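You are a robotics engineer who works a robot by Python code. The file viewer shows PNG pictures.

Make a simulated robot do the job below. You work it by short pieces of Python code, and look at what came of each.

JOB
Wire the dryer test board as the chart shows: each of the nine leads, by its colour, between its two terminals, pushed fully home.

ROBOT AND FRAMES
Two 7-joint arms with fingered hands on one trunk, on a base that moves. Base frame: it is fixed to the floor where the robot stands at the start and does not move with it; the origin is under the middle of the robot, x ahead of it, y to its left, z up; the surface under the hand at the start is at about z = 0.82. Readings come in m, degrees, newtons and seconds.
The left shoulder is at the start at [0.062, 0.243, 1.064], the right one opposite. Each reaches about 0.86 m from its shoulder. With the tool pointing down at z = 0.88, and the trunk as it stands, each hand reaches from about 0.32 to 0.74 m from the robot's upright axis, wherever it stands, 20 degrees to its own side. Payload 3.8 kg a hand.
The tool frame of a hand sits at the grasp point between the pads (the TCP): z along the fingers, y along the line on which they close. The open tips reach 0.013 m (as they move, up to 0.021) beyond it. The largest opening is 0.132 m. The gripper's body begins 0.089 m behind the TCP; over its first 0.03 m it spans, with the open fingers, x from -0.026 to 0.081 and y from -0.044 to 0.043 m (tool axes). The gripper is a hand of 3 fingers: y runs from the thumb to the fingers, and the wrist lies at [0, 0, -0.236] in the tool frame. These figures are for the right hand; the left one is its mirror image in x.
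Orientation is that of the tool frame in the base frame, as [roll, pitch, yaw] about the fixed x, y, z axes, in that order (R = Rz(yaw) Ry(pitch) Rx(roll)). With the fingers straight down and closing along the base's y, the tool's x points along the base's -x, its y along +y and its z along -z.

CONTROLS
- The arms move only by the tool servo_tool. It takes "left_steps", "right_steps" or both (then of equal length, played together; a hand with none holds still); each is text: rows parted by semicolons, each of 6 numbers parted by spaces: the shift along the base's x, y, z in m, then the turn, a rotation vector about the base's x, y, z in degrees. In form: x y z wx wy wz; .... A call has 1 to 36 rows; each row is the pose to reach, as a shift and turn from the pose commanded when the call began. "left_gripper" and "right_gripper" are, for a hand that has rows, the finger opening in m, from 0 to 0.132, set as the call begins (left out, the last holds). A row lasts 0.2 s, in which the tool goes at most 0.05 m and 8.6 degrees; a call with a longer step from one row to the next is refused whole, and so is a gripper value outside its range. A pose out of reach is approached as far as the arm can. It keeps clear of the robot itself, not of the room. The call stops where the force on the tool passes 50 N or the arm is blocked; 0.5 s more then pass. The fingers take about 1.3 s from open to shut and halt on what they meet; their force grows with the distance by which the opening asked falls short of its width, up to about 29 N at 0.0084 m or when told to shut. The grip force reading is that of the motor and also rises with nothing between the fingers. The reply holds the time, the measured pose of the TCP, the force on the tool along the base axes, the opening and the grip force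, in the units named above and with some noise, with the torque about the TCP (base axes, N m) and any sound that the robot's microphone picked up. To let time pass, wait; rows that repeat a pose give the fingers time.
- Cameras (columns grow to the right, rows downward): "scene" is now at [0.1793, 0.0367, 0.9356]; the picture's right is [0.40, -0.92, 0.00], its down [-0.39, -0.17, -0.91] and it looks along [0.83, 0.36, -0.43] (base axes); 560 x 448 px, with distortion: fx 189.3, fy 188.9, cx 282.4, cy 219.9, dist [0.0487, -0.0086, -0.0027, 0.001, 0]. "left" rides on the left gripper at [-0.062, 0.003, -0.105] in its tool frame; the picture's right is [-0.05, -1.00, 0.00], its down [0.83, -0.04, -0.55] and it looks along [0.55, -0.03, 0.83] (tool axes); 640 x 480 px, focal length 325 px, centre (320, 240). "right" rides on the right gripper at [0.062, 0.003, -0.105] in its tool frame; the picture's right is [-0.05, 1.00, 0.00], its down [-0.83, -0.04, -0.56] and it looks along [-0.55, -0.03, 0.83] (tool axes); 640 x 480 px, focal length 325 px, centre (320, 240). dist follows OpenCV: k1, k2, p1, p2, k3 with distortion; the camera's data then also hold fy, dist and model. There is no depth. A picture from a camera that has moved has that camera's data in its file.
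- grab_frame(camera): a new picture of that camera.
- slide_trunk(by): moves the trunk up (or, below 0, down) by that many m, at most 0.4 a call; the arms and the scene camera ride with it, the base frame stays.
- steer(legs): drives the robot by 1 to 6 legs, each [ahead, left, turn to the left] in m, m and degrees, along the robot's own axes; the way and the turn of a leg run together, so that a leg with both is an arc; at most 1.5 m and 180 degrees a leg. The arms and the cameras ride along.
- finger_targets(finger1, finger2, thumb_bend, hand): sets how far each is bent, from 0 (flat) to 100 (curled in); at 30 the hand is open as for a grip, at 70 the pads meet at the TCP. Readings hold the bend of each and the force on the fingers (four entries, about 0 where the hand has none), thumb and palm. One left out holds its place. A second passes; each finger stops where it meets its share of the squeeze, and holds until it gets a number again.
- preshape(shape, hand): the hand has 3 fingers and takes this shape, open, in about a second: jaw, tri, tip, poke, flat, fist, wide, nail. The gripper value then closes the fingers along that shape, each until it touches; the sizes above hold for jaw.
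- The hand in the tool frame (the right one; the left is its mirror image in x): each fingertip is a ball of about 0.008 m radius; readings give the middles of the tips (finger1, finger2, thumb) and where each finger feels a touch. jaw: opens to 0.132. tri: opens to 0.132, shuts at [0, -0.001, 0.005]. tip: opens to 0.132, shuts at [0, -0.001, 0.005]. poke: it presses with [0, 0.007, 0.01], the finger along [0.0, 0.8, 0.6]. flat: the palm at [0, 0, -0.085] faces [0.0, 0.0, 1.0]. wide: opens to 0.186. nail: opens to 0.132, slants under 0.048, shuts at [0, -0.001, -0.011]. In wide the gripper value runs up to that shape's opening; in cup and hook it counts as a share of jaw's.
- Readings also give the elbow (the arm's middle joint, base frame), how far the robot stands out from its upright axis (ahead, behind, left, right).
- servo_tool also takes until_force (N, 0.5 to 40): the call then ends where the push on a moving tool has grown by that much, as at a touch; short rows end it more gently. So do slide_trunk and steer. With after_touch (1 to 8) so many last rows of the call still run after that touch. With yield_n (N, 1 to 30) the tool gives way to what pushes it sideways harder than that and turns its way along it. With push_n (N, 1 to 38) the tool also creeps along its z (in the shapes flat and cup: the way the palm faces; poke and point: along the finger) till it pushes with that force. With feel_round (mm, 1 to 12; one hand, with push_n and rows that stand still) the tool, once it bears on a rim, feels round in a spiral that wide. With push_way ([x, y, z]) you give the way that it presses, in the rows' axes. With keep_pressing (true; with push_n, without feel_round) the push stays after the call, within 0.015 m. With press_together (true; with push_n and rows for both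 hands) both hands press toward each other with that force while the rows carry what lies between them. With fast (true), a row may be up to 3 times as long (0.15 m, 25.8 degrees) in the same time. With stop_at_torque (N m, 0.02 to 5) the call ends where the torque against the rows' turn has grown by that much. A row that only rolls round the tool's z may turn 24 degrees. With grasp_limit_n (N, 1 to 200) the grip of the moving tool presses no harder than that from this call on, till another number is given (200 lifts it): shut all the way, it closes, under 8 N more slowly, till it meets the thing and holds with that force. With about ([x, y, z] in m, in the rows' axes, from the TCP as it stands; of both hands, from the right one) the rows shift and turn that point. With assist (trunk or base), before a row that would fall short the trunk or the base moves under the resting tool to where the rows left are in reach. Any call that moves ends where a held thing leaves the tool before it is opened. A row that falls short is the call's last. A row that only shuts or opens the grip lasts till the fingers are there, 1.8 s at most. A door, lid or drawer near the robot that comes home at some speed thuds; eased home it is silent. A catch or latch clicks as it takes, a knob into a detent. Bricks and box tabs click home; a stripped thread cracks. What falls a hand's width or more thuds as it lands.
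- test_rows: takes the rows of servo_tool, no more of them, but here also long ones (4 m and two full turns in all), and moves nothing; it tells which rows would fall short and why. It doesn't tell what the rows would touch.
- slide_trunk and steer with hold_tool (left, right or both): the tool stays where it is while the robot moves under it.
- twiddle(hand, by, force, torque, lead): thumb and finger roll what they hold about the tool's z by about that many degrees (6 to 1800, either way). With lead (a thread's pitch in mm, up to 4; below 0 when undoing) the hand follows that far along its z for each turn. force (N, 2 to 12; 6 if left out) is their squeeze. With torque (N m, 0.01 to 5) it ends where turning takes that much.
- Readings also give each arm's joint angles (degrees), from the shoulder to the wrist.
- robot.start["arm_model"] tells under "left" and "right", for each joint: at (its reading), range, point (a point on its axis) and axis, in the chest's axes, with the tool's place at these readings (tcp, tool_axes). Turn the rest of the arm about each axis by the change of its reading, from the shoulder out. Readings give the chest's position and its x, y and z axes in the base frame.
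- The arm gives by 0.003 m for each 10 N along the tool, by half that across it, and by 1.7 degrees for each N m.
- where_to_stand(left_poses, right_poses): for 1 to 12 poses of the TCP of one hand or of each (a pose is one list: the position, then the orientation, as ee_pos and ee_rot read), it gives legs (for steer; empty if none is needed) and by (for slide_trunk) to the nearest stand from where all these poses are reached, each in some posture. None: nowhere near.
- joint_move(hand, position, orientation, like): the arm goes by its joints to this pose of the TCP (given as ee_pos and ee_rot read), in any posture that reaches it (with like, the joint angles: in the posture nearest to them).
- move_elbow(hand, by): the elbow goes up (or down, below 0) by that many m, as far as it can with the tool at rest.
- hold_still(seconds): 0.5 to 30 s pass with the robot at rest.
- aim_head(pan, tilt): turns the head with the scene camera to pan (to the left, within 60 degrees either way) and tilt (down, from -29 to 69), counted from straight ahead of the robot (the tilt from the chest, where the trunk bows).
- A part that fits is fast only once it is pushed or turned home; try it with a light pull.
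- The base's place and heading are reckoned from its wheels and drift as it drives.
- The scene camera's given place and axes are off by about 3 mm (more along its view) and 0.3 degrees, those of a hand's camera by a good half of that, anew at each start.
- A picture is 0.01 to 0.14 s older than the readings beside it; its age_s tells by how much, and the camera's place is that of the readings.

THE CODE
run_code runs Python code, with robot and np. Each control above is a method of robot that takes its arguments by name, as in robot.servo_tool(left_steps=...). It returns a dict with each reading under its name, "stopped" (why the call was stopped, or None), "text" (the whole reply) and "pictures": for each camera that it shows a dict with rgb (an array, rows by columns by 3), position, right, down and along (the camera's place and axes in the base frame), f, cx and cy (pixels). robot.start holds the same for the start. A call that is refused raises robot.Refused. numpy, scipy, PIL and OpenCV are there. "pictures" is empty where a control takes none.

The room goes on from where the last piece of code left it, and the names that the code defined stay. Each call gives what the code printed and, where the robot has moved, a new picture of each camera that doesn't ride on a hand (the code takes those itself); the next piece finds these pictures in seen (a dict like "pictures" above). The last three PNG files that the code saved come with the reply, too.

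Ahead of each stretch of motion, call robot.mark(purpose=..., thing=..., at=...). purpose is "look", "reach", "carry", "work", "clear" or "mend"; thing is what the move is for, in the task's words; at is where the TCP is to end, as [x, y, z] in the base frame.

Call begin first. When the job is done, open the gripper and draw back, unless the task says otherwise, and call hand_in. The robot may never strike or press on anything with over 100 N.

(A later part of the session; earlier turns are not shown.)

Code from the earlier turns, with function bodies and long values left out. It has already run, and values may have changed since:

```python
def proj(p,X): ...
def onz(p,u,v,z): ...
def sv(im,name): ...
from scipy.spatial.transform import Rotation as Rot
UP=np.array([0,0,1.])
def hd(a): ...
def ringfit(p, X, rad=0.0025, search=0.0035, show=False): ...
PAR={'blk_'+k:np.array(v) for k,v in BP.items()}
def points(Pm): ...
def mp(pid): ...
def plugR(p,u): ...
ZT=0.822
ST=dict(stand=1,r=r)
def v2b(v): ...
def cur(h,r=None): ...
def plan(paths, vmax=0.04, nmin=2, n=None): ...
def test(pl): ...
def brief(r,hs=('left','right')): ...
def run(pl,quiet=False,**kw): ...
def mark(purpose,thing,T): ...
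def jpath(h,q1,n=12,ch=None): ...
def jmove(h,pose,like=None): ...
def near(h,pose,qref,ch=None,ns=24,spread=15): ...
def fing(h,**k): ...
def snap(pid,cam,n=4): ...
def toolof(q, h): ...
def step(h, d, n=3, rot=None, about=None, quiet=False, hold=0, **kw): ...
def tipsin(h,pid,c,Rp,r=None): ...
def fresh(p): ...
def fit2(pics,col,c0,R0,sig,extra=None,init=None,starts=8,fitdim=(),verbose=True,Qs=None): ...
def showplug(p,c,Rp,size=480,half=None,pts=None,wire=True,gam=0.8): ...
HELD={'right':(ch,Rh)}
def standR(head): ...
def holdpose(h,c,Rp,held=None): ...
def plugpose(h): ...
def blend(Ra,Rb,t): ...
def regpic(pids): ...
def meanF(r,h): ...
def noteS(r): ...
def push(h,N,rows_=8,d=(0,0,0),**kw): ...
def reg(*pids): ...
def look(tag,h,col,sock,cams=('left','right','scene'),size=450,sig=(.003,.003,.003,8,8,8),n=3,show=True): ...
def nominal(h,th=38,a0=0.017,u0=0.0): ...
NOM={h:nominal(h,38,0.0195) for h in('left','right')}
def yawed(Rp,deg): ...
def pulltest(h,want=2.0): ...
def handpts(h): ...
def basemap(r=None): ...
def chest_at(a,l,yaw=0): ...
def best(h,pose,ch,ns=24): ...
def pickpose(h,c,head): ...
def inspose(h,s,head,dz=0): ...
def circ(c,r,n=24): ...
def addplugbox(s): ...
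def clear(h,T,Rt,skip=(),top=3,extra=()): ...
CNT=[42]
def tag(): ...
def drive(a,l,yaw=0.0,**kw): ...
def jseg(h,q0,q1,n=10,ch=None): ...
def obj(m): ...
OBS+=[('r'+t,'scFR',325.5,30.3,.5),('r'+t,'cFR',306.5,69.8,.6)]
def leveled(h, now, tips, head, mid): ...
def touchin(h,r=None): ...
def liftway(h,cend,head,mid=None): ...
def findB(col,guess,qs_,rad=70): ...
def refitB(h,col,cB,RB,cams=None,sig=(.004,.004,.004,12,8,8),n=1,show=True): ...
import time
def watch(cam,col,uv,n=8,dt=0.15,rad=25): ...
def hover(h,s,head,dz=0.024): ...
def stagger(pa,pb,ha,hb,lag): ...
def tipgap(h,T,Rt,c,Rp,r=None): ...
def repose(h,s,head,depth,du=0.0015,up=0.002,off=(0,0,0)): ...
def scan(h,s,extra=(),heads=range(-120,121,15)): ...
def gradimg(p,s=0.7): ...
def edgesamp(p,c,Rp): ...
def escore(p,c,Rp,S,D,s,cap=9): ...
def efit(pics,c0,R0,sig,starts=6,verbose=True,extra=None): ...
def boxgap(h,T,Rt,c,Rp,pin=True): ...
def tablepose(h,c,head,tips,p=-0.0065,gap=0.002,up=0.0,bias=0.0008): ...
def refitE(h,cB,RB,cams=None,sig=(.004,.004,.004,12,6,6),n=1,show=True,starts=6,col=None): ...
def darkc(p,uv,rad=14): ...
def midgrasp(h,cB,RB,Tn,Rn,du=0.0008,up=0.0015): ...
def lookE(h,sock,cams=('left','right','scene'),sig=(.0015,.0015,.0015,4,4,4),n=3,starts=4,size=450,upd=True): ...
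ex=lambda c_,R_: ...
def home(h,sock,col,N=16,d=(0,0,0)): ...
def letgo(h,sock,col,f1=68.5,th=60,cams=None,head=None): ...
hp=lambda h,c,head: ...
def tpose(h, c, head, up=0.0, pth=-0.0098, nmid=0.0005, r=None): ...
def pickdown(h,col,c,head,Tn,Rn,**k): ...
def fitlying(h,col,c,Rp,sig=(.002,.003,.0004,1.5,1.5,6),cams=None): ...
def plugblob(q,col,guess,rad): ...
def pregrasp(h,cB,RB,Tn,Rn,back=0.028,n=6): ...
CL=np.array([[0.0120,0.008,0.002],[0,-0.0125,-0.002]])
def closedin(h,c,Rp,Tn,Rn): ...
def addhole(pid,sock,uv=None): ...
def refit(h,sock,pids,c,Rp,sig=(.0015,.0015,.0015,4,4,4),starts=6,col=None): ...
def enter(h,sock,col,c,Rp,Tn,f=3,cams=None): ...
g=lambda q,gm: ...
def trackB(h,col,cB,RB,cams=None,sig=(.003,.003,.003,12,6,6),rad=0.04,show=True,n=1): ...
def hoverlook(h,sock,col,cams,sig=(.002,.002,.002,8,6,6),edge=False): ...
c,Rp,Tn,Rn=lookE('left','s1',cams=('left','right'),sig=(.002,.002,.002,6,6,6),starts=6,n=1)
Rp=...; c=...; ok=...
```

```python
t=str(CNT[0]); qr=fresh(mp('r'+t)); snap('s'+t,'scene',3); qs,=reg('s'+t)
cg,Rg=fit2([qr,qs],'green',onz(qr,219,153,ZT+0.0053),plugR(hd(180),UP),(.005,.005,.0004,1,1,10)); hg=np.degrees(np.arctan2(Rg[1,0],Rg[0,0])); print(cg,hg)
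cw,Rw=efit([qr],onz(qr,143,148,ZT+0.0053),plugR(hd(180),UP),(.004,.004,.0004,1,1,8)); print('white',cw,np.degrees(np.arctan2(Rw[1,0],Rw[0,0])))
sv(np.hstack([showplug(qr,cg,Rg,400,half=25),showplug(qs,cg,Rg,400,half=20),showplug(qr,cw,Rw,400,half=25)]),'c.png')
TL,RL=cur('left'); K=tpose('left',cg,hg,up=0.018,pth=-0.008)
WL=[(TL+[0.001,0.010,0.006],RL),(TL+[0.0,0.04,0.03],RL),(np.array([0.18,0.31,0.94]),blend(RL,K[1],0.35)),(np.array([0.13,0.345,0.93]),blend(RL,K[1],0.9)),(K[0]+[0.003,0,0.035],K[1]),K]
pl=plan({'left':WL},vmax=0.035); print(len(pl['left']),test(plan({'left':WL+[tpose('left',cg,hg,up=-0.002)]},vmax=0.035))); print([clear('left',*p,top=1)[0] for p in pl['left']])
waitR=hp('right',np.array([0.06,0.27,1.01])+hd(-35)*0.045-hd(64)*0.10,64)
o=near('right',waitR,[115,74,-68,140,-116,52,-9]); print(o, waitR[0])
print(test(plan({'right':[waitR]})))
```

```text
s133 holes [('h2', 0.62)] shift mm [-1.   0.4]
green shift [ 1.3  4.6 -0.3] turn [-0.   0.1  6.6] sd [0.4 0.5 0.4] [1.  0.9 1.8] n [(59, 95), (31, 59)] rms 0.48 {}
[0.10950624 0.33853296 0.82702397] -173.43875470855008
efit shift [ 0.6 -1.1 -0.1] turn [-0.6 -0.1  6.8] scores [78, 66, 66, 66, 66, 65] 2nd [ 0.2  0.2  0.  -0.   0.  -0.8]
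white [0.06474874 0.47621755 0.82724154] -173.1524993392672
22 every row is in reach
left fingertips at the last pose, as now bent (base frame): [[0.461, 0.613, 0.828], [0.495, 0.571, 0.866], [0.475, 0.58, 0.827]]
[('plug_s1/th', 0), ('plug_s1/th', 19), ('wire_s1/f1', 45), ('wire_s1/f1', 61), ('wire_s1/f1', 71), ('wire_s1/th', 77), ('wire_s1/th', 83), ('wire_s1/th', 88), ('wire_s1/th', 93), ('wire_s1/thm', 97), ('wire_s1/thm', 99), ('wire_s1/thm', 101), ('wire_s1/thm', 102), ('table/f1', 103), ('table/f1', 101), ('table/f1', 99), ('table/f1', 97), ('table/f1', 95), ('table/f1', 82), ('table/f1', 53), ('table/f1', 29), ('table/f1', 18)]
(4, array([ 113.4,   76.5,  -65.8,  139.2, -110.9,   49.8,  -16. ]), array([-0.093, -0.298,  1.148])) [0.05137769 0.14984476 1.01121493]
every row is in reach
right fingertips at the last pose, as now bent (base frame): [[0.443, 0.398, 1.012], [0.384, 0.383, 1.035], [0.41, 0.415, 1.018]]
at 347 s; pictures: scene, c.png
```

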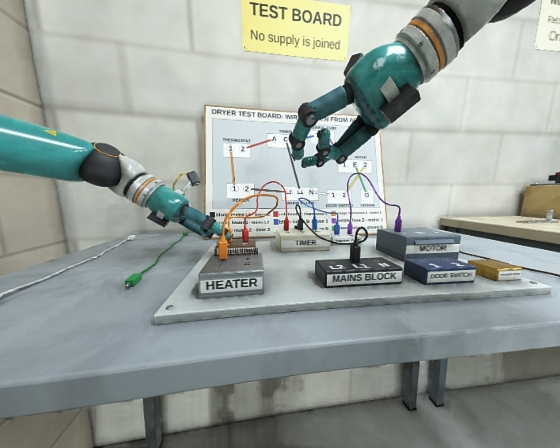

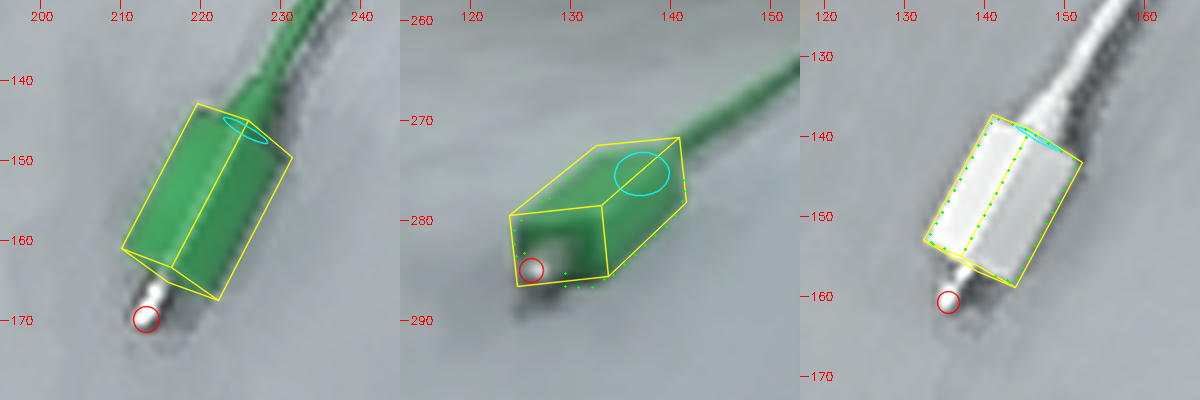

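```python
Xp,Rx,pts=jpath('right',o[1]); print(Xp.round(3)[::2])
mark('reach','green lead plug',K[0]-[0,0,0.018]); r=run(pl)
t=tag(); snap('l'+t,'left',3); ql,=reg('l'+t)
cg,Rg=fit2([ql],'green',cg,Rg,(.004,.004,.0003,1,1,8)); cg,Rg=efit([ql],cg,Rg,(.002,.002,.0003,1,1,4),starts=3); hg=np.degrees(np.arctan2(Rg[1,0],Rg[0,0])); print(tipsin('left','l'+t,cg,Rg),cg,hg)
sv(showplug(ql,cg,Rg,500,half=130),'c.png'); Tn,Rn=toolof(ql,'left')
```

```text
[[0.083 0.074 1.011]
 [0.074 0.096 1.002]
 [0.066 0.116 0.996]
 [0.058 0.132 0.995]
 [0.052 0.144 0.998]
 [0.051 0.15  1.006]]
t 352.1 stopped: None {"left joints allow a turn about the tool's z of": [160.0, -210.0]}
  >> left joints allow a turn about the tool's z of: [160.0, -210.0]
  left map [0.1107 0.3369 0.8513] z [-0.59  0.02 -0.81] F [-0.4 -0.2  0.6] gap 0.0206 grip 0.0 bend [66.0, 100.0, 61.0] ff [0.1, 0.1, 0.0, 0.1, 0.0, 0.0]
     tips [[-0.0114, 0.0156, 0.0053], [0.0119, -0.0223, -0.0438], [-0.0004, -0.0174, -0.001]] q [122.2, 45.0, -109.0, 59.9, -44.8, 101.4, -22.3] {}
   off target mm [-0.1  1.4 -1.2] deg 0.37
l134 no holes
green shift [ 0.4  0.6 -0.1] turn [1.1 1.3 1.2] sd [0.4 0.1 0.3] [0.9 0.8 0.4] n [(126, 220)] rms 0.66 {}
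efit shift [-0.2 -0.3  0.2] turn [-1.4  0.1 -0.9] scores [217, 216, 208] 2nd [ 0. -0. -0.  0.  0. -0.]
[[ -0.9 -18.4  20. ]
 [-27.   30.2  56.7]
 [ -8.2  16.2  18.6]] [0.10934526 0.3382428  0.82707548] -173.05528629488944
at 352 s; pictures: scene, c.png
```

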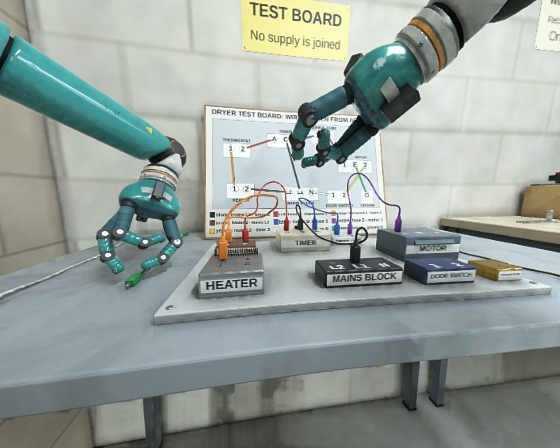

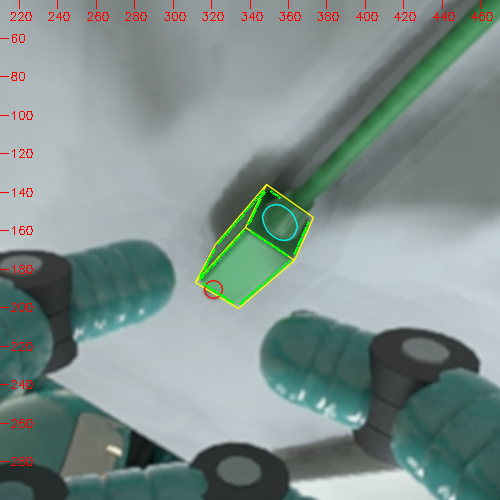

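```python
def pick(h,col,c,head,Tn,Rn,Rp):
    r=pickdown(h,col,c,head,Tn,Rn,pth=-0.008)
    if r[h+'_finger forces'][0]<0.3: r=step(h,[0,0,-0.0008],1,hold=2,quiet=True); print('nudge',cur(h)[0].round(4),meanF(r,h).round(1),r[h+'_finger forces'])
    c,Rp,Tn,Rn=fitlying(h,col,c,Rp); return c,Rp,Tn,Rn
def pinch(h,col,c,Rp,cams=None):
    r=fing(h,finger1=82,thumb_bend=62.5)
    c,Rp,Tn,Rn=fitlying(h,col,c,Rp,sig=(.002,.003,.001,8,4,8),cams=cams or (h,)); HELD[h]=(Rn.T@(c-Tn),Rn.T@Rp); print(touchin(h)); return c,Rp,Tn,Rn
cg,Rg,Tn,Rn=pick('left','green',cg,hg,Tn,Rn,Rg)
if meanF(ST['r'],'left')[2]<3.5: cg,Rg,Tn,Rn=pinch('left','green',cg,Rg,('left','right'))
```

```text
move [  0.4  -1.5 -16.7] [-0.3 -0.2  0.3]
stopped in row 9 (left hand): the force on the tool changed by as much as was asked; the commanded pose now lies on the row's line, as far along as the tool got [0.1099 0.3349 0.8354] [-0.1  0.5  2. ] [1.1, 0.0, 0.0, 0.0, 0.6, 0.0] [[-0.0114, 0.0156, 0.0053], [0.0119, -0.0223, -0.0438], [0.0005, -0.0186, -0.0018]]
l135 no holes
efit shift [0.9 0.4 0.5] turn [-2.8 -1.1 -1.4] scores [217, 217, 217, 217, 217] 2nd [-0. -0.  0.  0.  0.  0.]
[[-0.2, -16.3, 3.0], [-27.3, 29.5, 42.5], [-9.0, 19.5, 4.1]] [0.1085 0.3378 0.8276] -174.4
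t 355.7 stopped: None {}
  left map [0.1098 0.3347 0.8358] z [-0.59  0.01 -0.81] F [-0.5  0.4  2.6] gap 0.0104 grip 9.1 bend [71.0, 100.0, 60.0] ff [10.3, 0.0, 0.0, 0.0, 7.9, 0.0]
     tips [[-0.012, 0.0066, 0.0019], [0.0119, -0.0223, -0.0438], [0.0, -0.0134, -0.0059]] q [120.7, 44.4, -108.9, 59.6, -45.3, 99.9, -22.0] {'left_touch': [[-0.0112, 0.0027, 0.0035], None, [-0.0052, -0.0091, 0.0012]]}
l136 no holes
r136 holes [('h2', 0.78)] shift mm [ 0.3 -1.1]
efit shift [-3.6  2.8  1.8] turn [1.3 1.6 3. ] scores [148, 148, 144, 84, 82] 2nd [-0.1  0.1  0.  -0.1  0.   0.1]
[[-3.2, -11.0, 1.4], [-23.5, 29.1, 39.8], [-5.9, 12.8, 6.9]] [0.1123 0.3352 0.8292] -171.5
[[-2.9, -7.3, -0.8], None, [-3.9, 6.1, 0.1]]
at 356 s; pictures: scene, c.png
```

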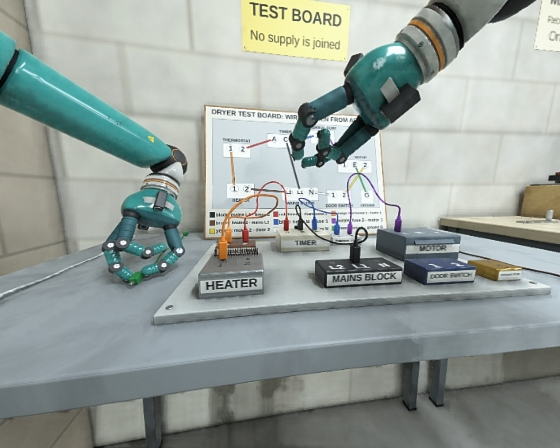

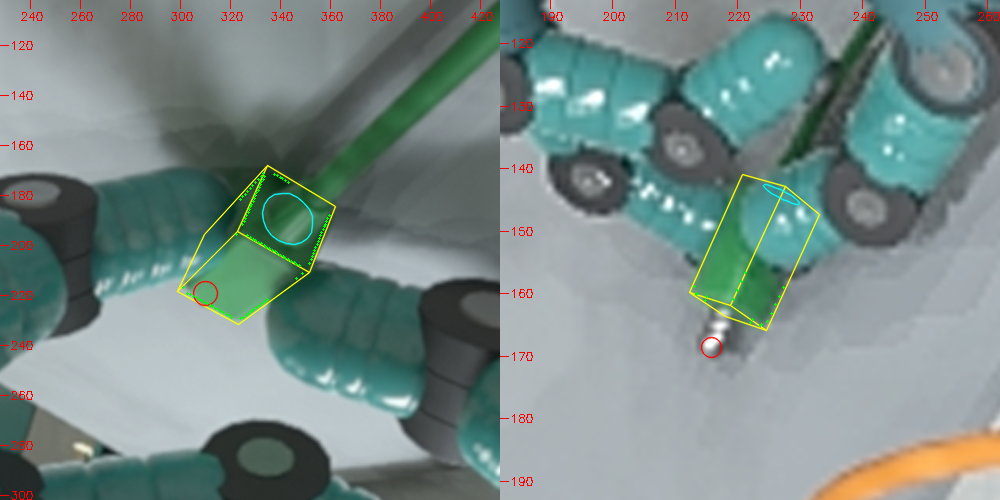

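```python
c0,R0=plugpose('left'); R1=standR(5)
W=[holdpose('left',c0+[0,0,0.018],R0),holdpose('left',[0.125,0.34,0.92],blend(R0,R1,.15)),holdpose('left',[0.165,0.35,1.03],blend(R0,R1,.55)),holdpose('left',[0.185,0.355,1.14],blend(R0,R1,.92)),holdpose('left',[0.14,0.33,1.24],standR(-12)),holdpose('left',[0.06,0.27,1.275],standR(-35))]
pl=plan({'left':W},vmax=0.026); tx=test(pl); print(len(pl['left']),tx)
if tx.startswith('every'):
    mark('carry','green lead',W[-1][0]); r=run(pl)
    mark('reach','hanging plug of the green lead',[0.1,0.245,1.01])
    r=jmove('right',waitR,like=o[1])
    r=fing('right',finger1=65,thumb_bend=58)
    cB,RB,Tn,Rn=trackB('right','green',np.array([0.10,0.245,1.01]),standR(64),sig=(.003,.003,.003,25,8,8),rad=0.05)
```

```text
24 every row is in reach
left fingertips at the last pose, as now bent (base frame): [[0.424, 0.533, 1.277], [0.371, 0.517, 1.297], [0.408, 0.515, 1.279]]
t 362.1 stopped: None {"left joints allow a turn about the tool's z of": [150.0, -190.0]}
  >> left joints allow a turn about the tool's z of: [150.0, -190.0]
  left map [0.0543 0.2748 1.2711] z [ 0.69 -0.39 -0.61] F [-0.7  0.9  0.3] gap 0.0098 grip 8.7 bend [71.0, 100.0, 61.0] ff [8.6, 0.0, 0.1, 0.0, 8.5, 0.0]
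     tips [[-0.012, 0.0066, 0.0019], [0.0119, -0.0223, -0.0438], [0.0005, -0.0117, -0.0068]] q [150.8, 82.2, -61.7, 114.9, -77.5, 81.5, -18.9] {'left_touch': [[-0.0097, 0.0027, 0.0004], None, [-0.0046, -0.0071, -0.0016]]}
   off target mm [ 0.3  1.4 -1.8] deg 0.57
t 364.9 stopped: None {}
  right map [0.0505 0.1513 1.0114] z [ 0.47  0.64 -0.61] F [-0.2  0.  -0.1] gap 0.0218 grip 0.0 bend [66.0, 100.0, 60.0] ff [0.1, 0.0, 0.0, 0.0, 0.0, 0.1]
     tips [[0.0122, 0.0144, 0.0043], [-0.0121, -0.0214, -0.0427], [0.0002, -0.0195, -0.0009]] q [112.2, 75.8, -63.4, 139.0, -110.4, 51.2, -16.6] {}
t 365.8 stopped: None {}
  right map [0.0507 0.1514 1.0109] z [ 0.47  0.64 -0.61] F [-0.1  0.  -0.3] gap 0.0264 grip 0.0 bend [65.0, 100.0, 58.0] ff [0.1, 0.1, 0.0, 0.0, 0.1, 0.1]
     tips [[0.0125, 0.016, 0.0058], [-0.0121, -0.0214, -0.0427], [0.0001, -0.0231, -0.0017]] q [112.2, 75.9, -63.5, 139.0, -110.4, 51.1, -16.6] {}
r137 holes [('h2', 0.74)] shift mm [-0.1 -1. ]
s137 holes [('h2', 0.66)] shift mm [-1.9 -0. ]
 blob [0.1025 0.2506 1.0088] [array([0.37, 0.17]), array([-0.11, -0.11])]
green shift [-0.7 -0.1  0.1] turn [-12.    0.7  -1.4] sd [0.2 0.1 0.3] [0.8 1.3 0.3] n [(137, 162), (53, 72)] rms 0.29 {}
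 c [0.1023 0.2505 1.0095] head 76.0 axis [-0.019  0.019 -1.   ] tips [[-3.8, -4.8, 108.5], [-26.5, -62.6, 130.9], [-10.9, -43.8, 95.7]] closed [[-8.1, -12.3, 106.8], [-7.9, -36.0, 102.1]]
at 366 s; pictures: scene, c.png
```

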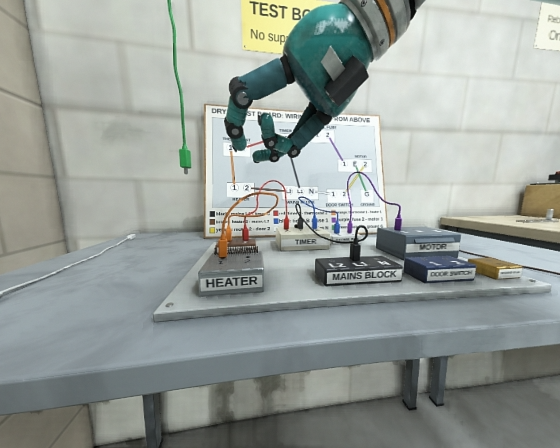

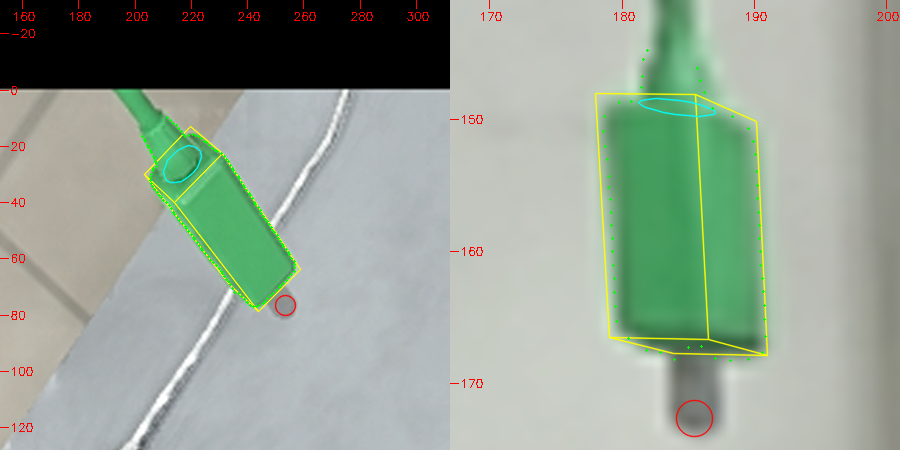

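```python
RB=plugR([-0.015,0.015,-1],-hd(75))
r=pregrasp('right',cB,RB,Tn,Rn,0.028); print(r['stopped'])
time.sleep(1.5)
cB,RB,Tn,Rn=trackB('right','green',cB,RB)
```

```text
move mm [43.2 66.8 -1.1] turn [ 0.8  0.8 10.8]
None
r138 no holes
s138 holes [('h2', 0.66)] shift mm [-2.2 -0.3]
 blob [0.1022 0.2503 1.0075] [array([-0.81, -0.36]), array([0.23, 0.18])]
green shift [-0.1  0.5  0.3] turn [-0.6 -0.9 -0.5] sd [0.3 0.1 0.3] [0.8 0.7 0.3] n [(131, 223), (35, 39)] rms 0.43 {}
 c [0.1026 0.25   1.0076] head 75.6 axis [-0.028  0.002 -1.   ] tips [[-2.8, 20.7, 31.0], [-26.0, -31.1, 64.6], [-10.9, -19.9, 26.2]] closed [[-7.3, 13.0, 30.8], [-7.6, -11.0, 30.9]]
at 367 s; pictures: scene, c.png
```

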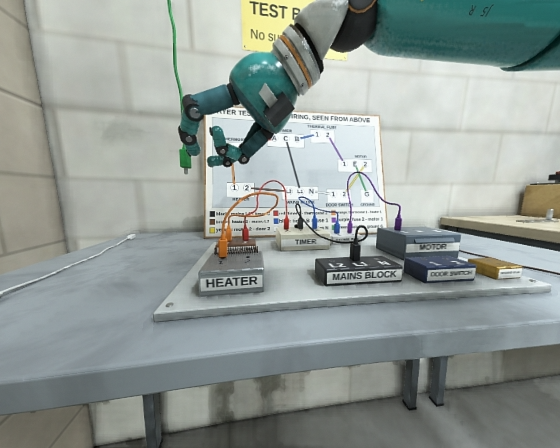

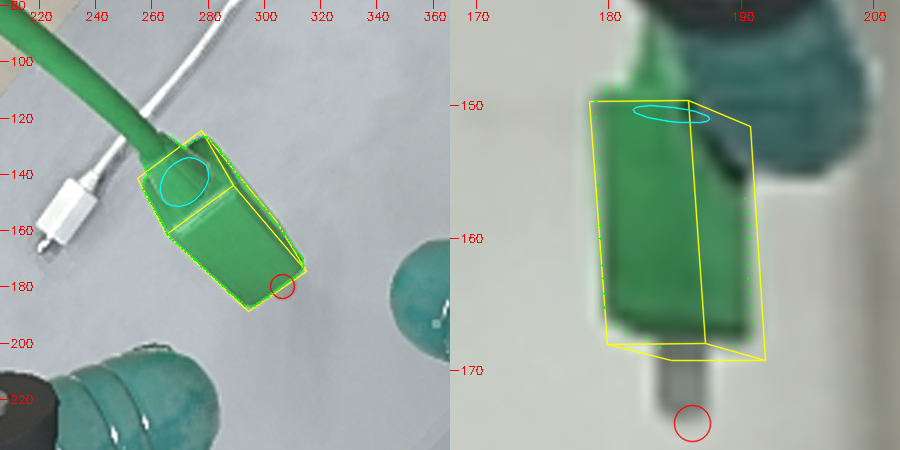

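```python
def goround(h,cB,RB,Tn,Rn,p=-0.007,u=0.0018):
    Rt=holdpose(h,cB,RB,NOM[h])[1]; mid=(CL*[1 if h=='right' else -1,1,1]).mean(0); T=cB+RB@np.array([p,0,u])-Rt@mid
    d=T-Tn; w=Rot.from_matrix(Rt@Rn.T).as_rotvec(degrees=True); uu=RB[:,2]; du_=uu*(d@uu); dl=d-du_
    fr=[(.35,.08),(.75,.25),(1,.55),(1,.85),(1,1)] if np.linalg.norm(dl)>0.004 else [(.4,.2),(.9,.6),(1,.9),(1,1)]
    print('move',(d*1e3).round(1),w.round(1)); mark('reach','hanging plug',T)
    r=robot.servo_tool(**{h+'_steps':'; '.join('%.5f %.5f %.5f %.3f %.3f %.3f'%(*v2b(dl*a+du_*b),*v2b(w*a)) for a,b in fr)}); ST['r']=r; return r
r=goround('right',cB,RB,Tn,Rn)
cB,RB,Tn,Rn=trackB('right','green',cB,RB,sig=(.001,.004,.004,8,4,4),rad=0)
```

```text
move [ 6.3 28.3 -0.5] [-0.6  0.4  0.7]
r139 no holes
s139 holes [('h2', 0.67)] shift mm [-2.1 -0.2]
green shift [-0.7 -0.4  0.1] turn [-1.1  0.7  0.4] sd [0.3 0.1 0.2] [1.  0.5 0.4] n [(118, 222), (31, 50)] rms 0.62 {}
 c [0.1022 0.2499 1.0083] head 76.6 axis [-0.018  0.013 -1.   ] tips [[-2.2, 20.4, 1.4], [-26.4, -31.6, 34.1], [-10.4, -20.2, -4.0]] closed [[-6.8, 12.8, 1.1], [-7.2, -11.3, 0.9]]
at 369 s; pictures: scene, c.png
```

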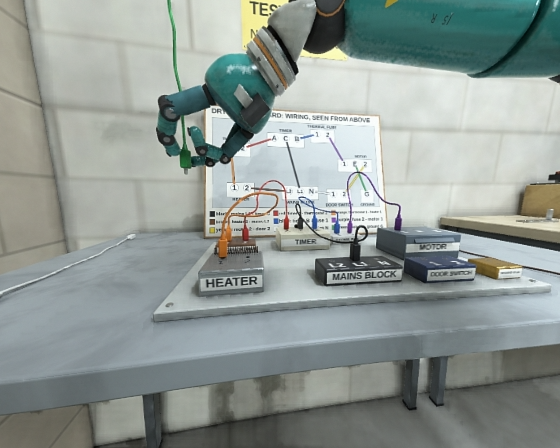

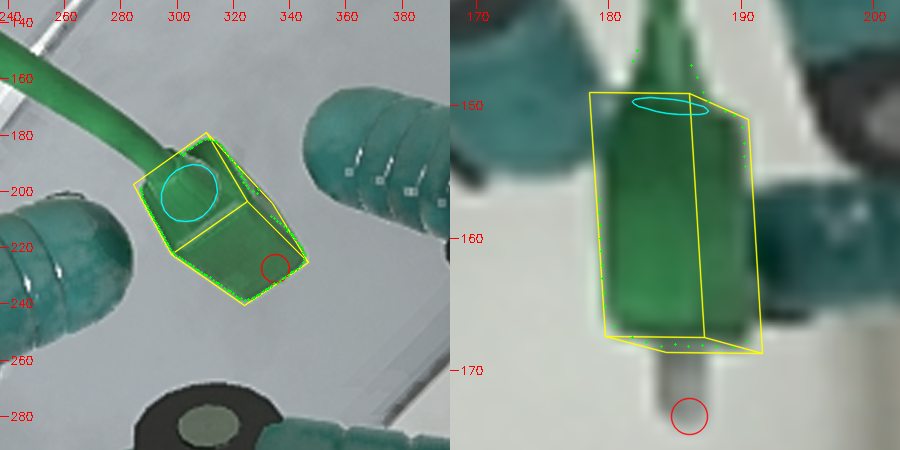

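```python
r=fing('right',finger1=80,thumb_bend=64.5)
cB,RB,Tn,Rn=trackB('right','green',cB,RB,sig=(.0015,.003,.003,12,8,10),rad=0,n=3); HELD['right']=(Rn.T@(cB-Tn),Rn.T@RB); print(touchin('right'))
scan('right','mE',(),range(30,136,15)); scan('right','m2',('mE',),range(15,151,15)); scan('left','G',(),range(-90,46,15)); scan('left','d2',('G',),range(-105,31,15))
for D in(0.38,0.42):
    for bl in(-0.06,-0.12,-0.18):
        ch=chest_at(-D,bl); o_=[best('right',inspose('right','mE',70),ch),best('left',inspose('left','G',-10),ch,40),best('left',inspose('left','G',-35),ch,40),best('right',tpose('right',(0.014,-0.345),180),ch)]
        print(D,bl,[None if x is None else x[0] for x in o_])
```

```text
t 369.8 stopped: None {}
  right map [0.0995 0.245  1.0091] z [ 0.33  0.72 -0.61] F [ 0.4 -0.  -0.2] gap 0.0081 grip 15.8 bend [72.0, 100.0, 65.0] ff [16.3, 0.1, 0.0, 0.2, 16.4, 0.0]
     tips [[0.0125, 0.007, 0.0003], [-0.0121, -0.0214, -0.0427], [-0.0002, -0.0131, -0.0004]] q [114.1, 57.7, -66.3, 117.0, -101.2, 46.8, -36.8] {'right_touch': [[0.0093, 0.0026, 0.001], None, [0.0024, -0.0084, -0.0016]]}
r140 no holes
s140 holes [('h2', 0.66)] shift mm [-2.  -0.1]
green shift [-0.1  1.   1.7] turn [3.9 0.2 6.3] sd [0.4 0.1 0.2] [2.2 0.6 0.9] n [(62, 160), (20, 35)] rms 0.31 {}
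 c [0.1027 0.248  1.0084] head 72.8 axis [ 0.089 -0.012 -0.996] tips [[-7.1, 11.7, -0.9], [-29.7, -27.3, 34.1], [-7.5, -12.1, -1.5]] closed [[-5.3, 12.3, -1.6], [-8.4, -11.5, -0.2]]
[[-6.4, 6.3, -1.5], None, [-8.0, -6.8, -0.1]]
right mE () 30:5(plug_m1/thm) 45:8(motor/f2m) 60:8(motor/f2m) 75:8(motor/f2m) 90:8(motor/f2m) 105:8(motor/f2m) 120:9(motor/f2m) 135:10(motor/f2m)
right m2 ('mE',) 15:-1(plug_mE/thm) 30:5(plug_mE/thm) 45:10(motor/th) 60:10(motor/th) 75:10(motor/th) 90:10(motor/th) 105:10(motor/th) 120:10(motor/th) 135:10(motor/th) 150:10(motor/th)
left G () -90:2(door/f2m) -75:2(door/f2m) -60:3(door/f2m) -45:5(door/f2m) -30:10(G/th) -15:10(G/th) 0:10(G/th) 15:10(G/th) 30:10(G/th) 45:10(G/th)
left d2 ('G',) -105:10(door/f2m) -90:8(door/f2m) -75:8(door/f2m) -60:8(door/f2m) -45:9(door/f2m) -30:10(door/th) -15:10(door/th) 0:10(door/th) 15:10(door/th) 30:10(door/th)
0.38 -0.06 [24, None, 23, 19]
0.38 -0.12 [22, 24, 12, 21]
0.38 -0.18 [23, 14, 3, 22]
0.42 -0.06 [33, 27, 22, 16]
0.42 -0.12 [32, 28, 17, 18]
0.42 -0.18 [33, 19, 8, 21]
at 370 s; pictures: scene, c.png
```

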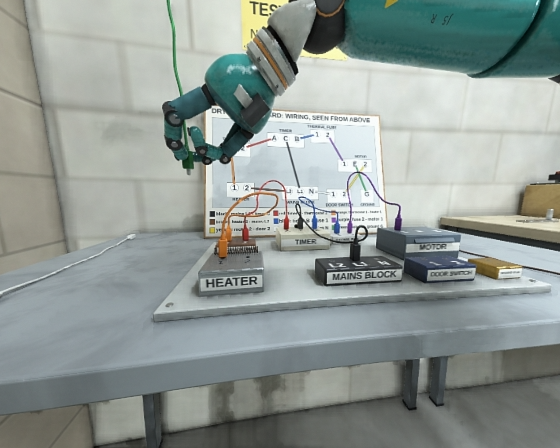

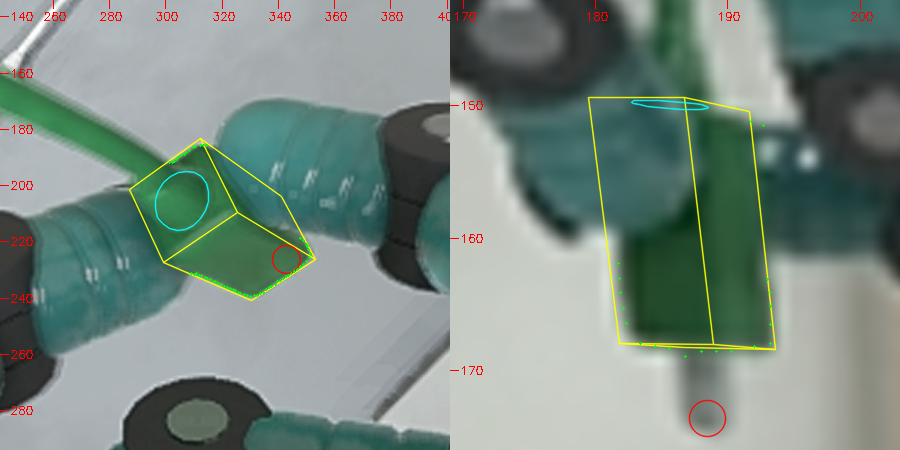

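```python
mark('carry','green lead to motor E',hover('right','mE',70,0.016)[0])
t=drive(-0.42,-0.075); brief(ST['r'])
PR=hover('right','mE',70,0.016); PL=holdpose('left',[0.055,-0.095,1.05],standR(-30))
WR=[holdpose('right',[0.085,-0.13,1.0],standR(72)),holdpose('right',[0.125,-0.195,0.975],standR(70)),(PR[0]+[-0.003,-0.003,0.02],PR[1]),PR]
pl=plan({'right':WR,'left':[holdpose('left',[0.04,-0.05,1.17],standR(-32)),PL]},vmax=0.028); tx=test(pl); print(len(pl['left']),tx); print([clear('right',*p,top=1)[0] for p in pl['right']][-6:]); print([round(float(np.linalg.norm(a[0]-b[0])),2) for a,b in zip(pl['left'],pl['right'])])
sv(np.hstack([np.asarray(mp('r'+t)['rgb']).astype(np.uint8),np.asarray(mp('l'+t)['rgb']).astype(np.uint8)]),'a.png')
```

```text
stopped None []
l141 no holes
r141 holes [('L2', 0.72)] shift mm [ 1.4 -2.3]
s141 holes [('G', 0.6), ('d2', 0.76)] shift mm [ 0.  -0.2]
drift [ 1.8 -1.7  4. ] base [-0.421 -0.071 -0.286]
t 373.0 stopped: None {}
  left map [0.0342 0.0365 1.2718] z [ 0.69 -0.39 -0.61] F [-0.5 -1.  -0.5] gap 0.0098 grip 8.1 bend [71.0, 100.0, 61.0] ff [8.5, 0.0, 0.0, 0.0, 8.7, 0.1]
     tips [[-0.0124, 0.0064, 0.0027], [0.0119, -0.0223, -0.0438], [0.0005, -0.0117, -0.0068]] q [151.2, 82.1, -61.6, 114.5, -77.4, 81.8, -19.0] {'left_touch': [[-0.009, 0.0031, 0.0009], None, [-0.0034, -0.0079, -0.0016]]}
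  right map [0.0798 0.0073 1.0088] z [ 0.33  0.72 -0.61] F [-0.2  0.7  0.1] gap 0.0081 grip 17.0 bend [71.0, 100.0, 66.0] ff [16.8, 0.0, 0.0, 0.0, 16.7, 0.0]
     tips [[0.0124, 0.0084, 0.0022], [-0.0121, -0.0214, -0.0427], [0.0, -0.0108, -0.0012]] q [114.1, 57.6, -66.3, 117.1, -101.3, 46.9, -36.7] {'right_touch': [[0.0093, 0.0035, 0.0007], None, [0.0028, -0.0058, 0.0003]]}
13 every row is in reach
left fingertips at the last pose, as now bent (base frame): [[0.458, 0.169, 1.052], [0.406, 0.148, 1.073], [0.442, 0.151, 1.056]]
right fingertips at the last pose, as now bent (base frame): [[0.576, 0.078, 0.928], [0.529, 0.052, 0.952], [0.554, 0.082, 0.929]]
[('wire_m1/f1', 73), ('wire_m1/f1', 67), ('wire_m1/f1', 53), ('wire_m1/th', 35), ('wire_m1/th', 23), ('wire_m1/th', 21)]
[0.26, 0.25, 0.24, 0.23, 0.21, 0.2, 0.19, 0.19, 0.19, 0.19, 0.19, 0.19, 0.19]
at 373 s; pictures: scene, a.png
```

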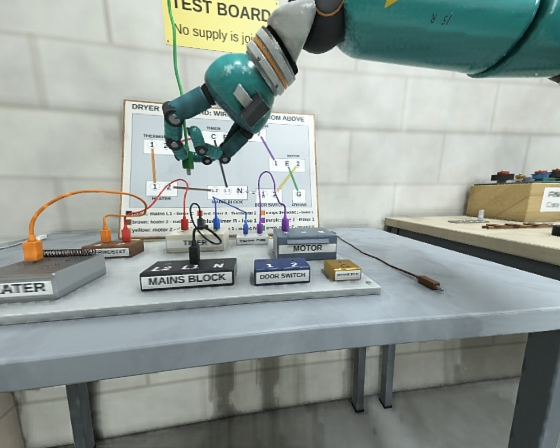

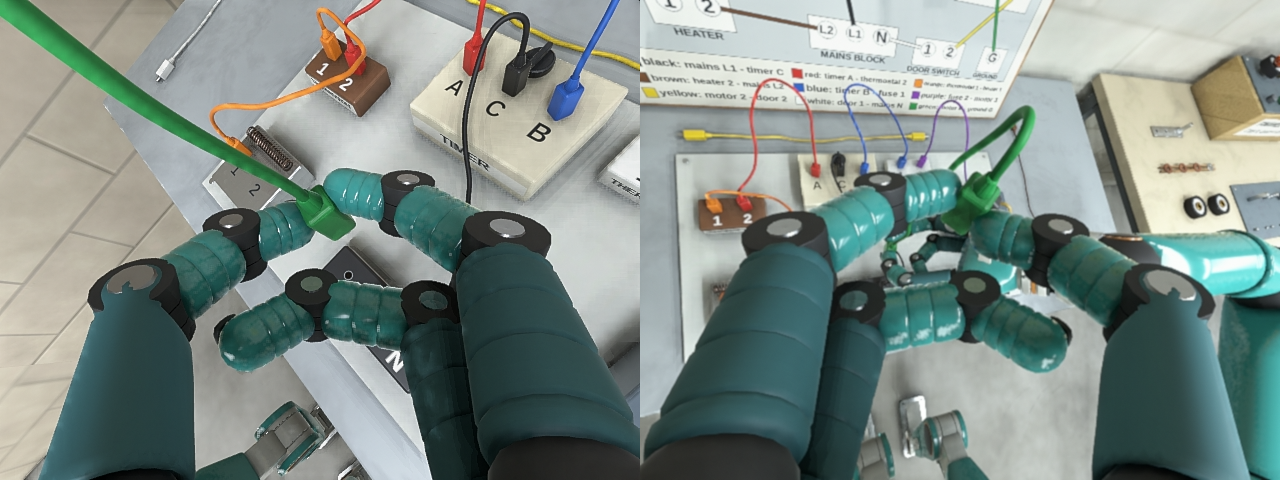

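```python
r=run(pl)
def addhole(pid,sock,uv=None):
    p=mp(pid); X=points(PAR)[sock]
    if uv is None:
        uv,q=ringfit(p,X,search=0.0035); print('hole',np.round(uv,1),'pred',proj(p,X).round(1),'q',round(q,2))
        if q<0.35: return fresh(p)
    OBS[:]=[o for o in OBS if not(o[0]==pid and o[1]==sock)]; OBS.append((pid,sock,uv[0],uv[1],0.3)); regpic([pid]); return fresh(mp(pid))
c,Rp,Tn,Rn=hoverlook('right','mE','green',('right','left','scene')); t=str(CNT[0])
sv(np.hstack([np.asarray(mp('r'+t)['rgb']).astype(np.uint8),np.asarray(mp('l'+t)['rgb']).astype(np.uint8)]),'a.png')
```

```text
t 376.0 stopped: None {"left joints allow a turn about the tool's z of": [210.0, -170.0], "right joints allow a turn about the tool's z of": [330.0, -90.0]}
  >> left joints allow a turn about the tool's z of: [210.0, -170.0]
  >> right joints allow a turn about the tool's z of: [330.0, -90.0]
  right map [ 0.1545 -0.186   0.9242] z [ 0.31  0.71 -0.63] F [0.5 0.1 0. ] gap 0.008 grip 16.9 bend [71.0, 100.0, 66.0] ff [16.9, 0.0, 0.0, 0.0, 16.8, 0.0]
     tips [[0.0122, 0.0088, 0.0016], [-0.0121, -0.0214, -0.0427], [0.0, -0.0108, -0.0012]] q [90.9, 77.7, -59.3, 106.0, -69.1, 41.8, -84.6] {'right_touch': [[0.0087, 0.0051, 0.0012], None, [0.0037, -0.0061, -0.0005]]}
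  left map [ 0.0489 -0.0924  1.046 ] z [ 0.72 -0.33 -0.61] F [0.1 0.2 0.2] gap 0.0097 grip 8.9 bend [71.0, 100.0, 61.0] ff [8.6, 0.0, 0.0, 0.1, 8.7, 0.0]
     tips [[-0.0124, 0.0064, 0.0027], [0.0119, -0.0223, -0.0438], [0.0005, -0.0117, -0.0068]] q [137.8, 57.9, -78.7, 135.0, -117.2, 77.2, 26.2] {'left_touch': [[-0.0086, 0.0032, 0.0013], None, [-0.004, -0.0082, -0.0004]]}
   off target mm [1.1 1.7 0.6] deg 0.11
   off target mm [ 0.1 -0.3 -1.9] deg 0.09
r142 holes [('G', 0.56), ('mE', 0.7), ('N', 0.71), ('L2', 0.7), ('h2', 0.8)] shift mm [-0.3  1.2]
l142 holes [('G', 0.79), ('mE', 0.81)] shift mm [-2.3  1.8]
s142 holes [('G', 0.77), ('d2', 0.77)] shift mm [-2.3  2.3]
  prior [ 1.3  0.7 17.4] [ 0.001 -0.001 -1.   ]
green shift [0.8 1.9 1.1] turn [-6.2  0.7 -3.6] sd [0.4 0.2 0.2] [2.  0.7 1.1] n [(52, 164), (17, 110), (4, 5)] rms 0.53 {}
  colour fit [ 1.4 -0.3 16.7] [-0.055  0.028 -0.998]
efit shift [-0.   0.4  0.1] turn [ 0.8 -0.9  0.2] scores [127, 127, 126, 123] 2nd [-0.1 -0.   0.  -0.2 -0.  -0. ]
  edge fit [ 1.8 -0.9 16.7] [-0.055  0.012 -0.998]
  use [ 1.6 -0.6 16.7] [-0.055  0.02  -0.998] head 76 [[-5.9, 5.7, -0.9], None, [-7.6, -6.4, -2.6]]
at 376 s; pictures: scene, f.png, a.png
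```

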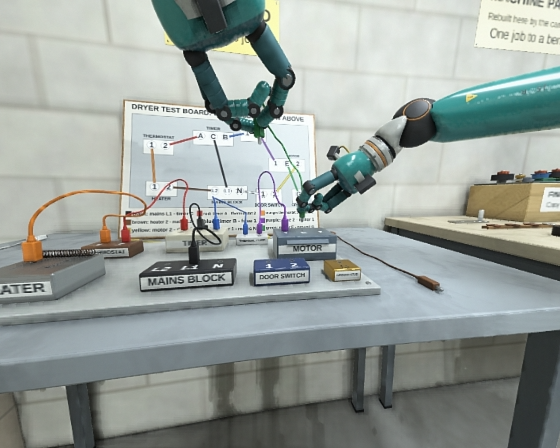

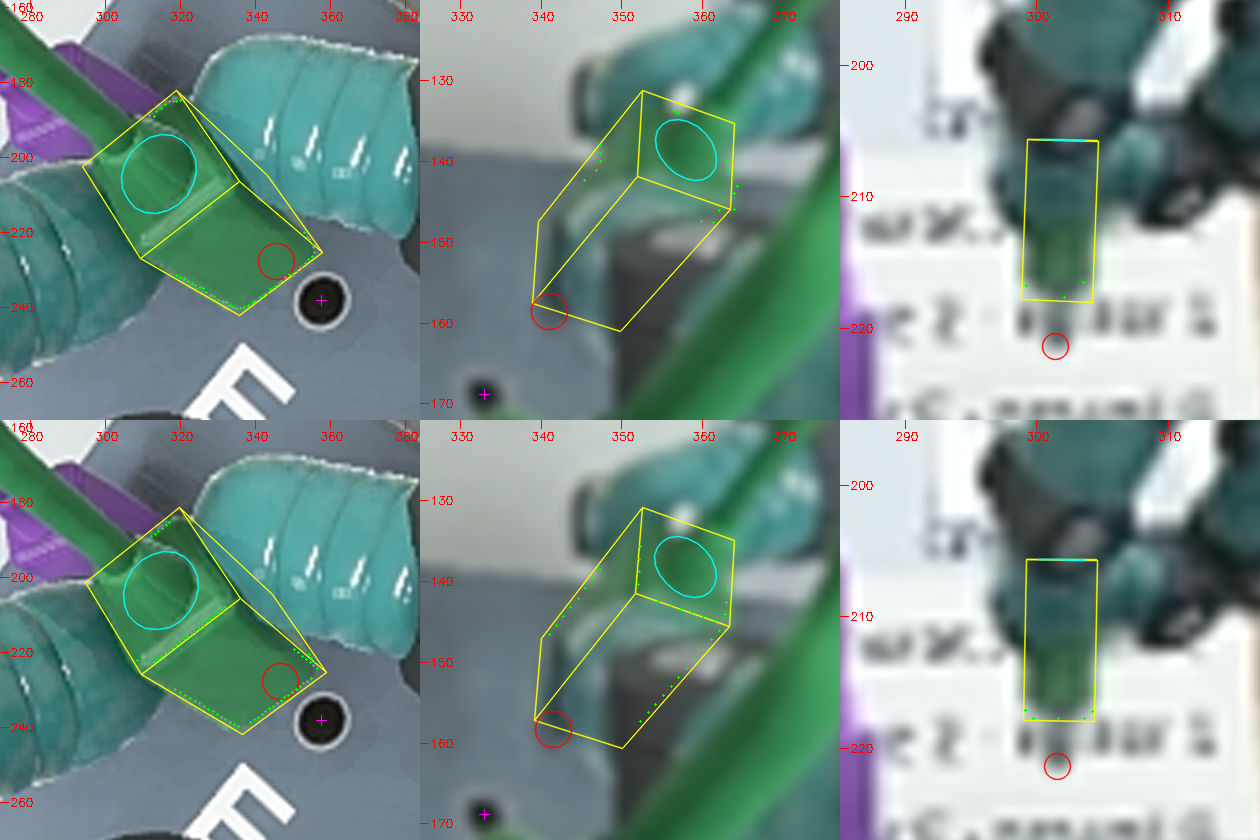

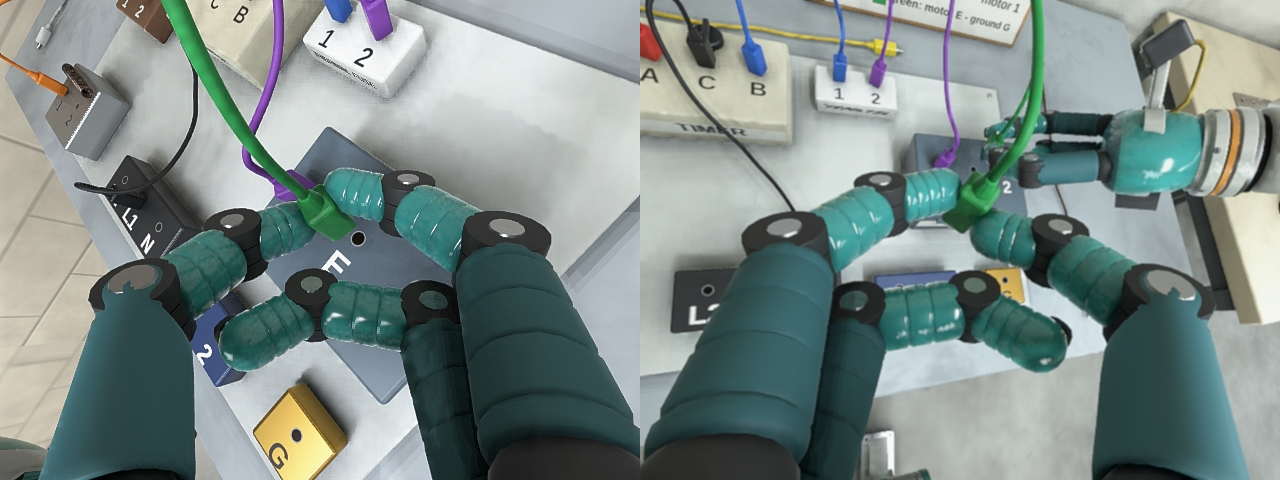

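```python
c,Rp,Tn,Rn=enter('right','mE','green',c,Rp,Tn,cams=('right','scene'))
```

```text
align mm [ -1.6   0.6 -13.7] tilt [-1.2 -3.2  0. ]
went down 5.3 stopped in row 7 (ri [ 1.  -0.1  0.8] [17.6, 0.1, 0.0, 0.1, 17.1, 0.0] [[0.0122, 0.0088, 0.0016], [-0.0121, -0.0214, -0.0427], [-0.0001, -0.0107, -0.0016]]
r143 holes [('G', 0.55), ('N', 0.67), ('L2', 0.67), ('h2', 0.75)] shift mm [-0.8  1.1]
s143 holes [('d2', 0.78), ('h2', 0.56)] shift mm [-1.8  1.1]
efit shift [ 0.1  0.4 -0.1] turn [-0.   0.5 -0. ] scores [102, 100, 100, 92] 2nd [-0.2  0.   0.1  0.  -0.  -0. ]
  tip-hole mm [ 0.5 -0.3 -3.3] prior [ 0.1 -0.5 -3.2] axis [-0.     0.015 -1.   ] head 76.0
[[-6.9, 5.7, -0.3], None, [-7.9, -6.8, -1.7]] [('motor/f2m', 9), ('plug_m1/th', 17), ('wire_m1/th', 21)]
at 379 s; pictures: scene, f.png
```

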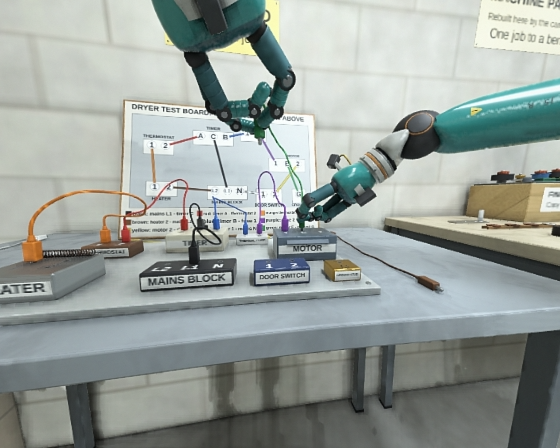

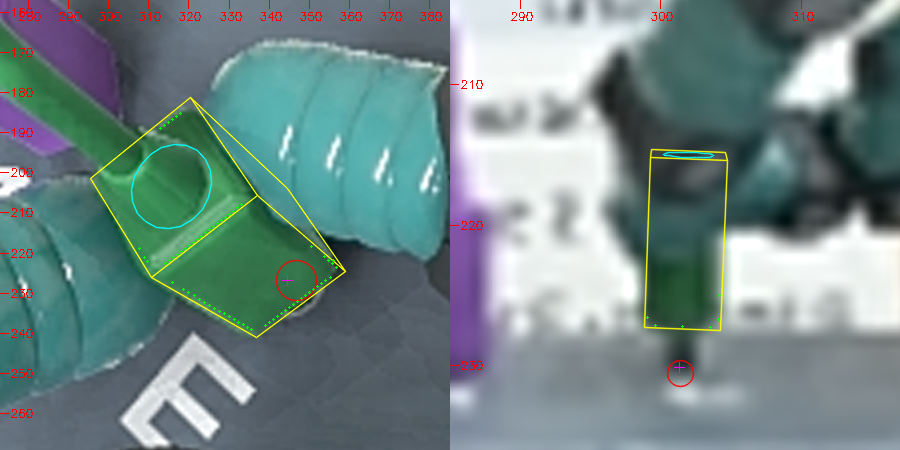

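```python
ok=home('right','mE','green')
if ok:
    mark('work','light pull on green plug in motor E',cur('right')[0]+[0,0,0.006]); ok=pulltest('right'); print(ok)
    if ok: c,Rp=letgo('right','mE','green',f1=66,th=60,cams=('right','scene'))
```

```text
push 16 down 9.6 z [ 0.1526 -0.1851  0.895 ] F [ 0.8 -0.4 10.6] [20.8, 0.0, 0.0, 0.0, 20.0, 0.0] [0.0117, 0.0076, 0.0021] [-0.0001, -0.0107, -0.0016] None ['heard: snap']
[[-7.1, 4.5, -1.5], None, [-6.8, -6.9, -1.7]]
pull [np.float64(10.6), (np.float64(8.8), np.float64(4.4), []), (np.float64(5.4), np.float64(0.1), []), (np.float64(1.9), np.float64(-3.2), [])] rose 5.8
True
t 385.9 stopped: None {}
  right map [ 0.1506 -0.1854  0.9006] z [ 0.34  0.7  -0.63] F [-0.5  0.1 -0.5] gap 0.0213 grip 0.0 bend [66.0, 100.0, 61.0] ff [0.0, 0.0, 0.0, 0.0, 0.0, 0.0]
     tips [[0.0124, 0.0154, 0.006], [-0.0121, -0.0214, -0.0427], [0.0002, -0.0183, -0.0018]] q [88.3, 77.8, -60.5, 108.8, -75.4, 37.4, -83.2] {}
r144 holes [('G', 0.56), ('d2', 0.72), ('m2', 0.55), ('N', 0.68), ('L2', 0.66), ('h2', 0.78)] shift mm [-0.3 -0.4]
s144 holes [('G', 0.73), ('d2', 0.81)] shift mm [-2.3  2.4]
efit shift [-1.1  0.8 -0.2] turn [ 0.4 -1.6  1.1] scores [195, 195, 195, 195, 195, 195, 189, 181] 2nd [ 0.2 -0.  -0.1  0.  -0.   0. ]
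tip-hole [ 1.  -0.7 -8.9] head 75 [[-3.1, 15.7, -1.3], [-30.2, -34.8, 31.0], [-12.5, -19.5, -4.9]]
at 386 s; pictures: scene, c.png
```

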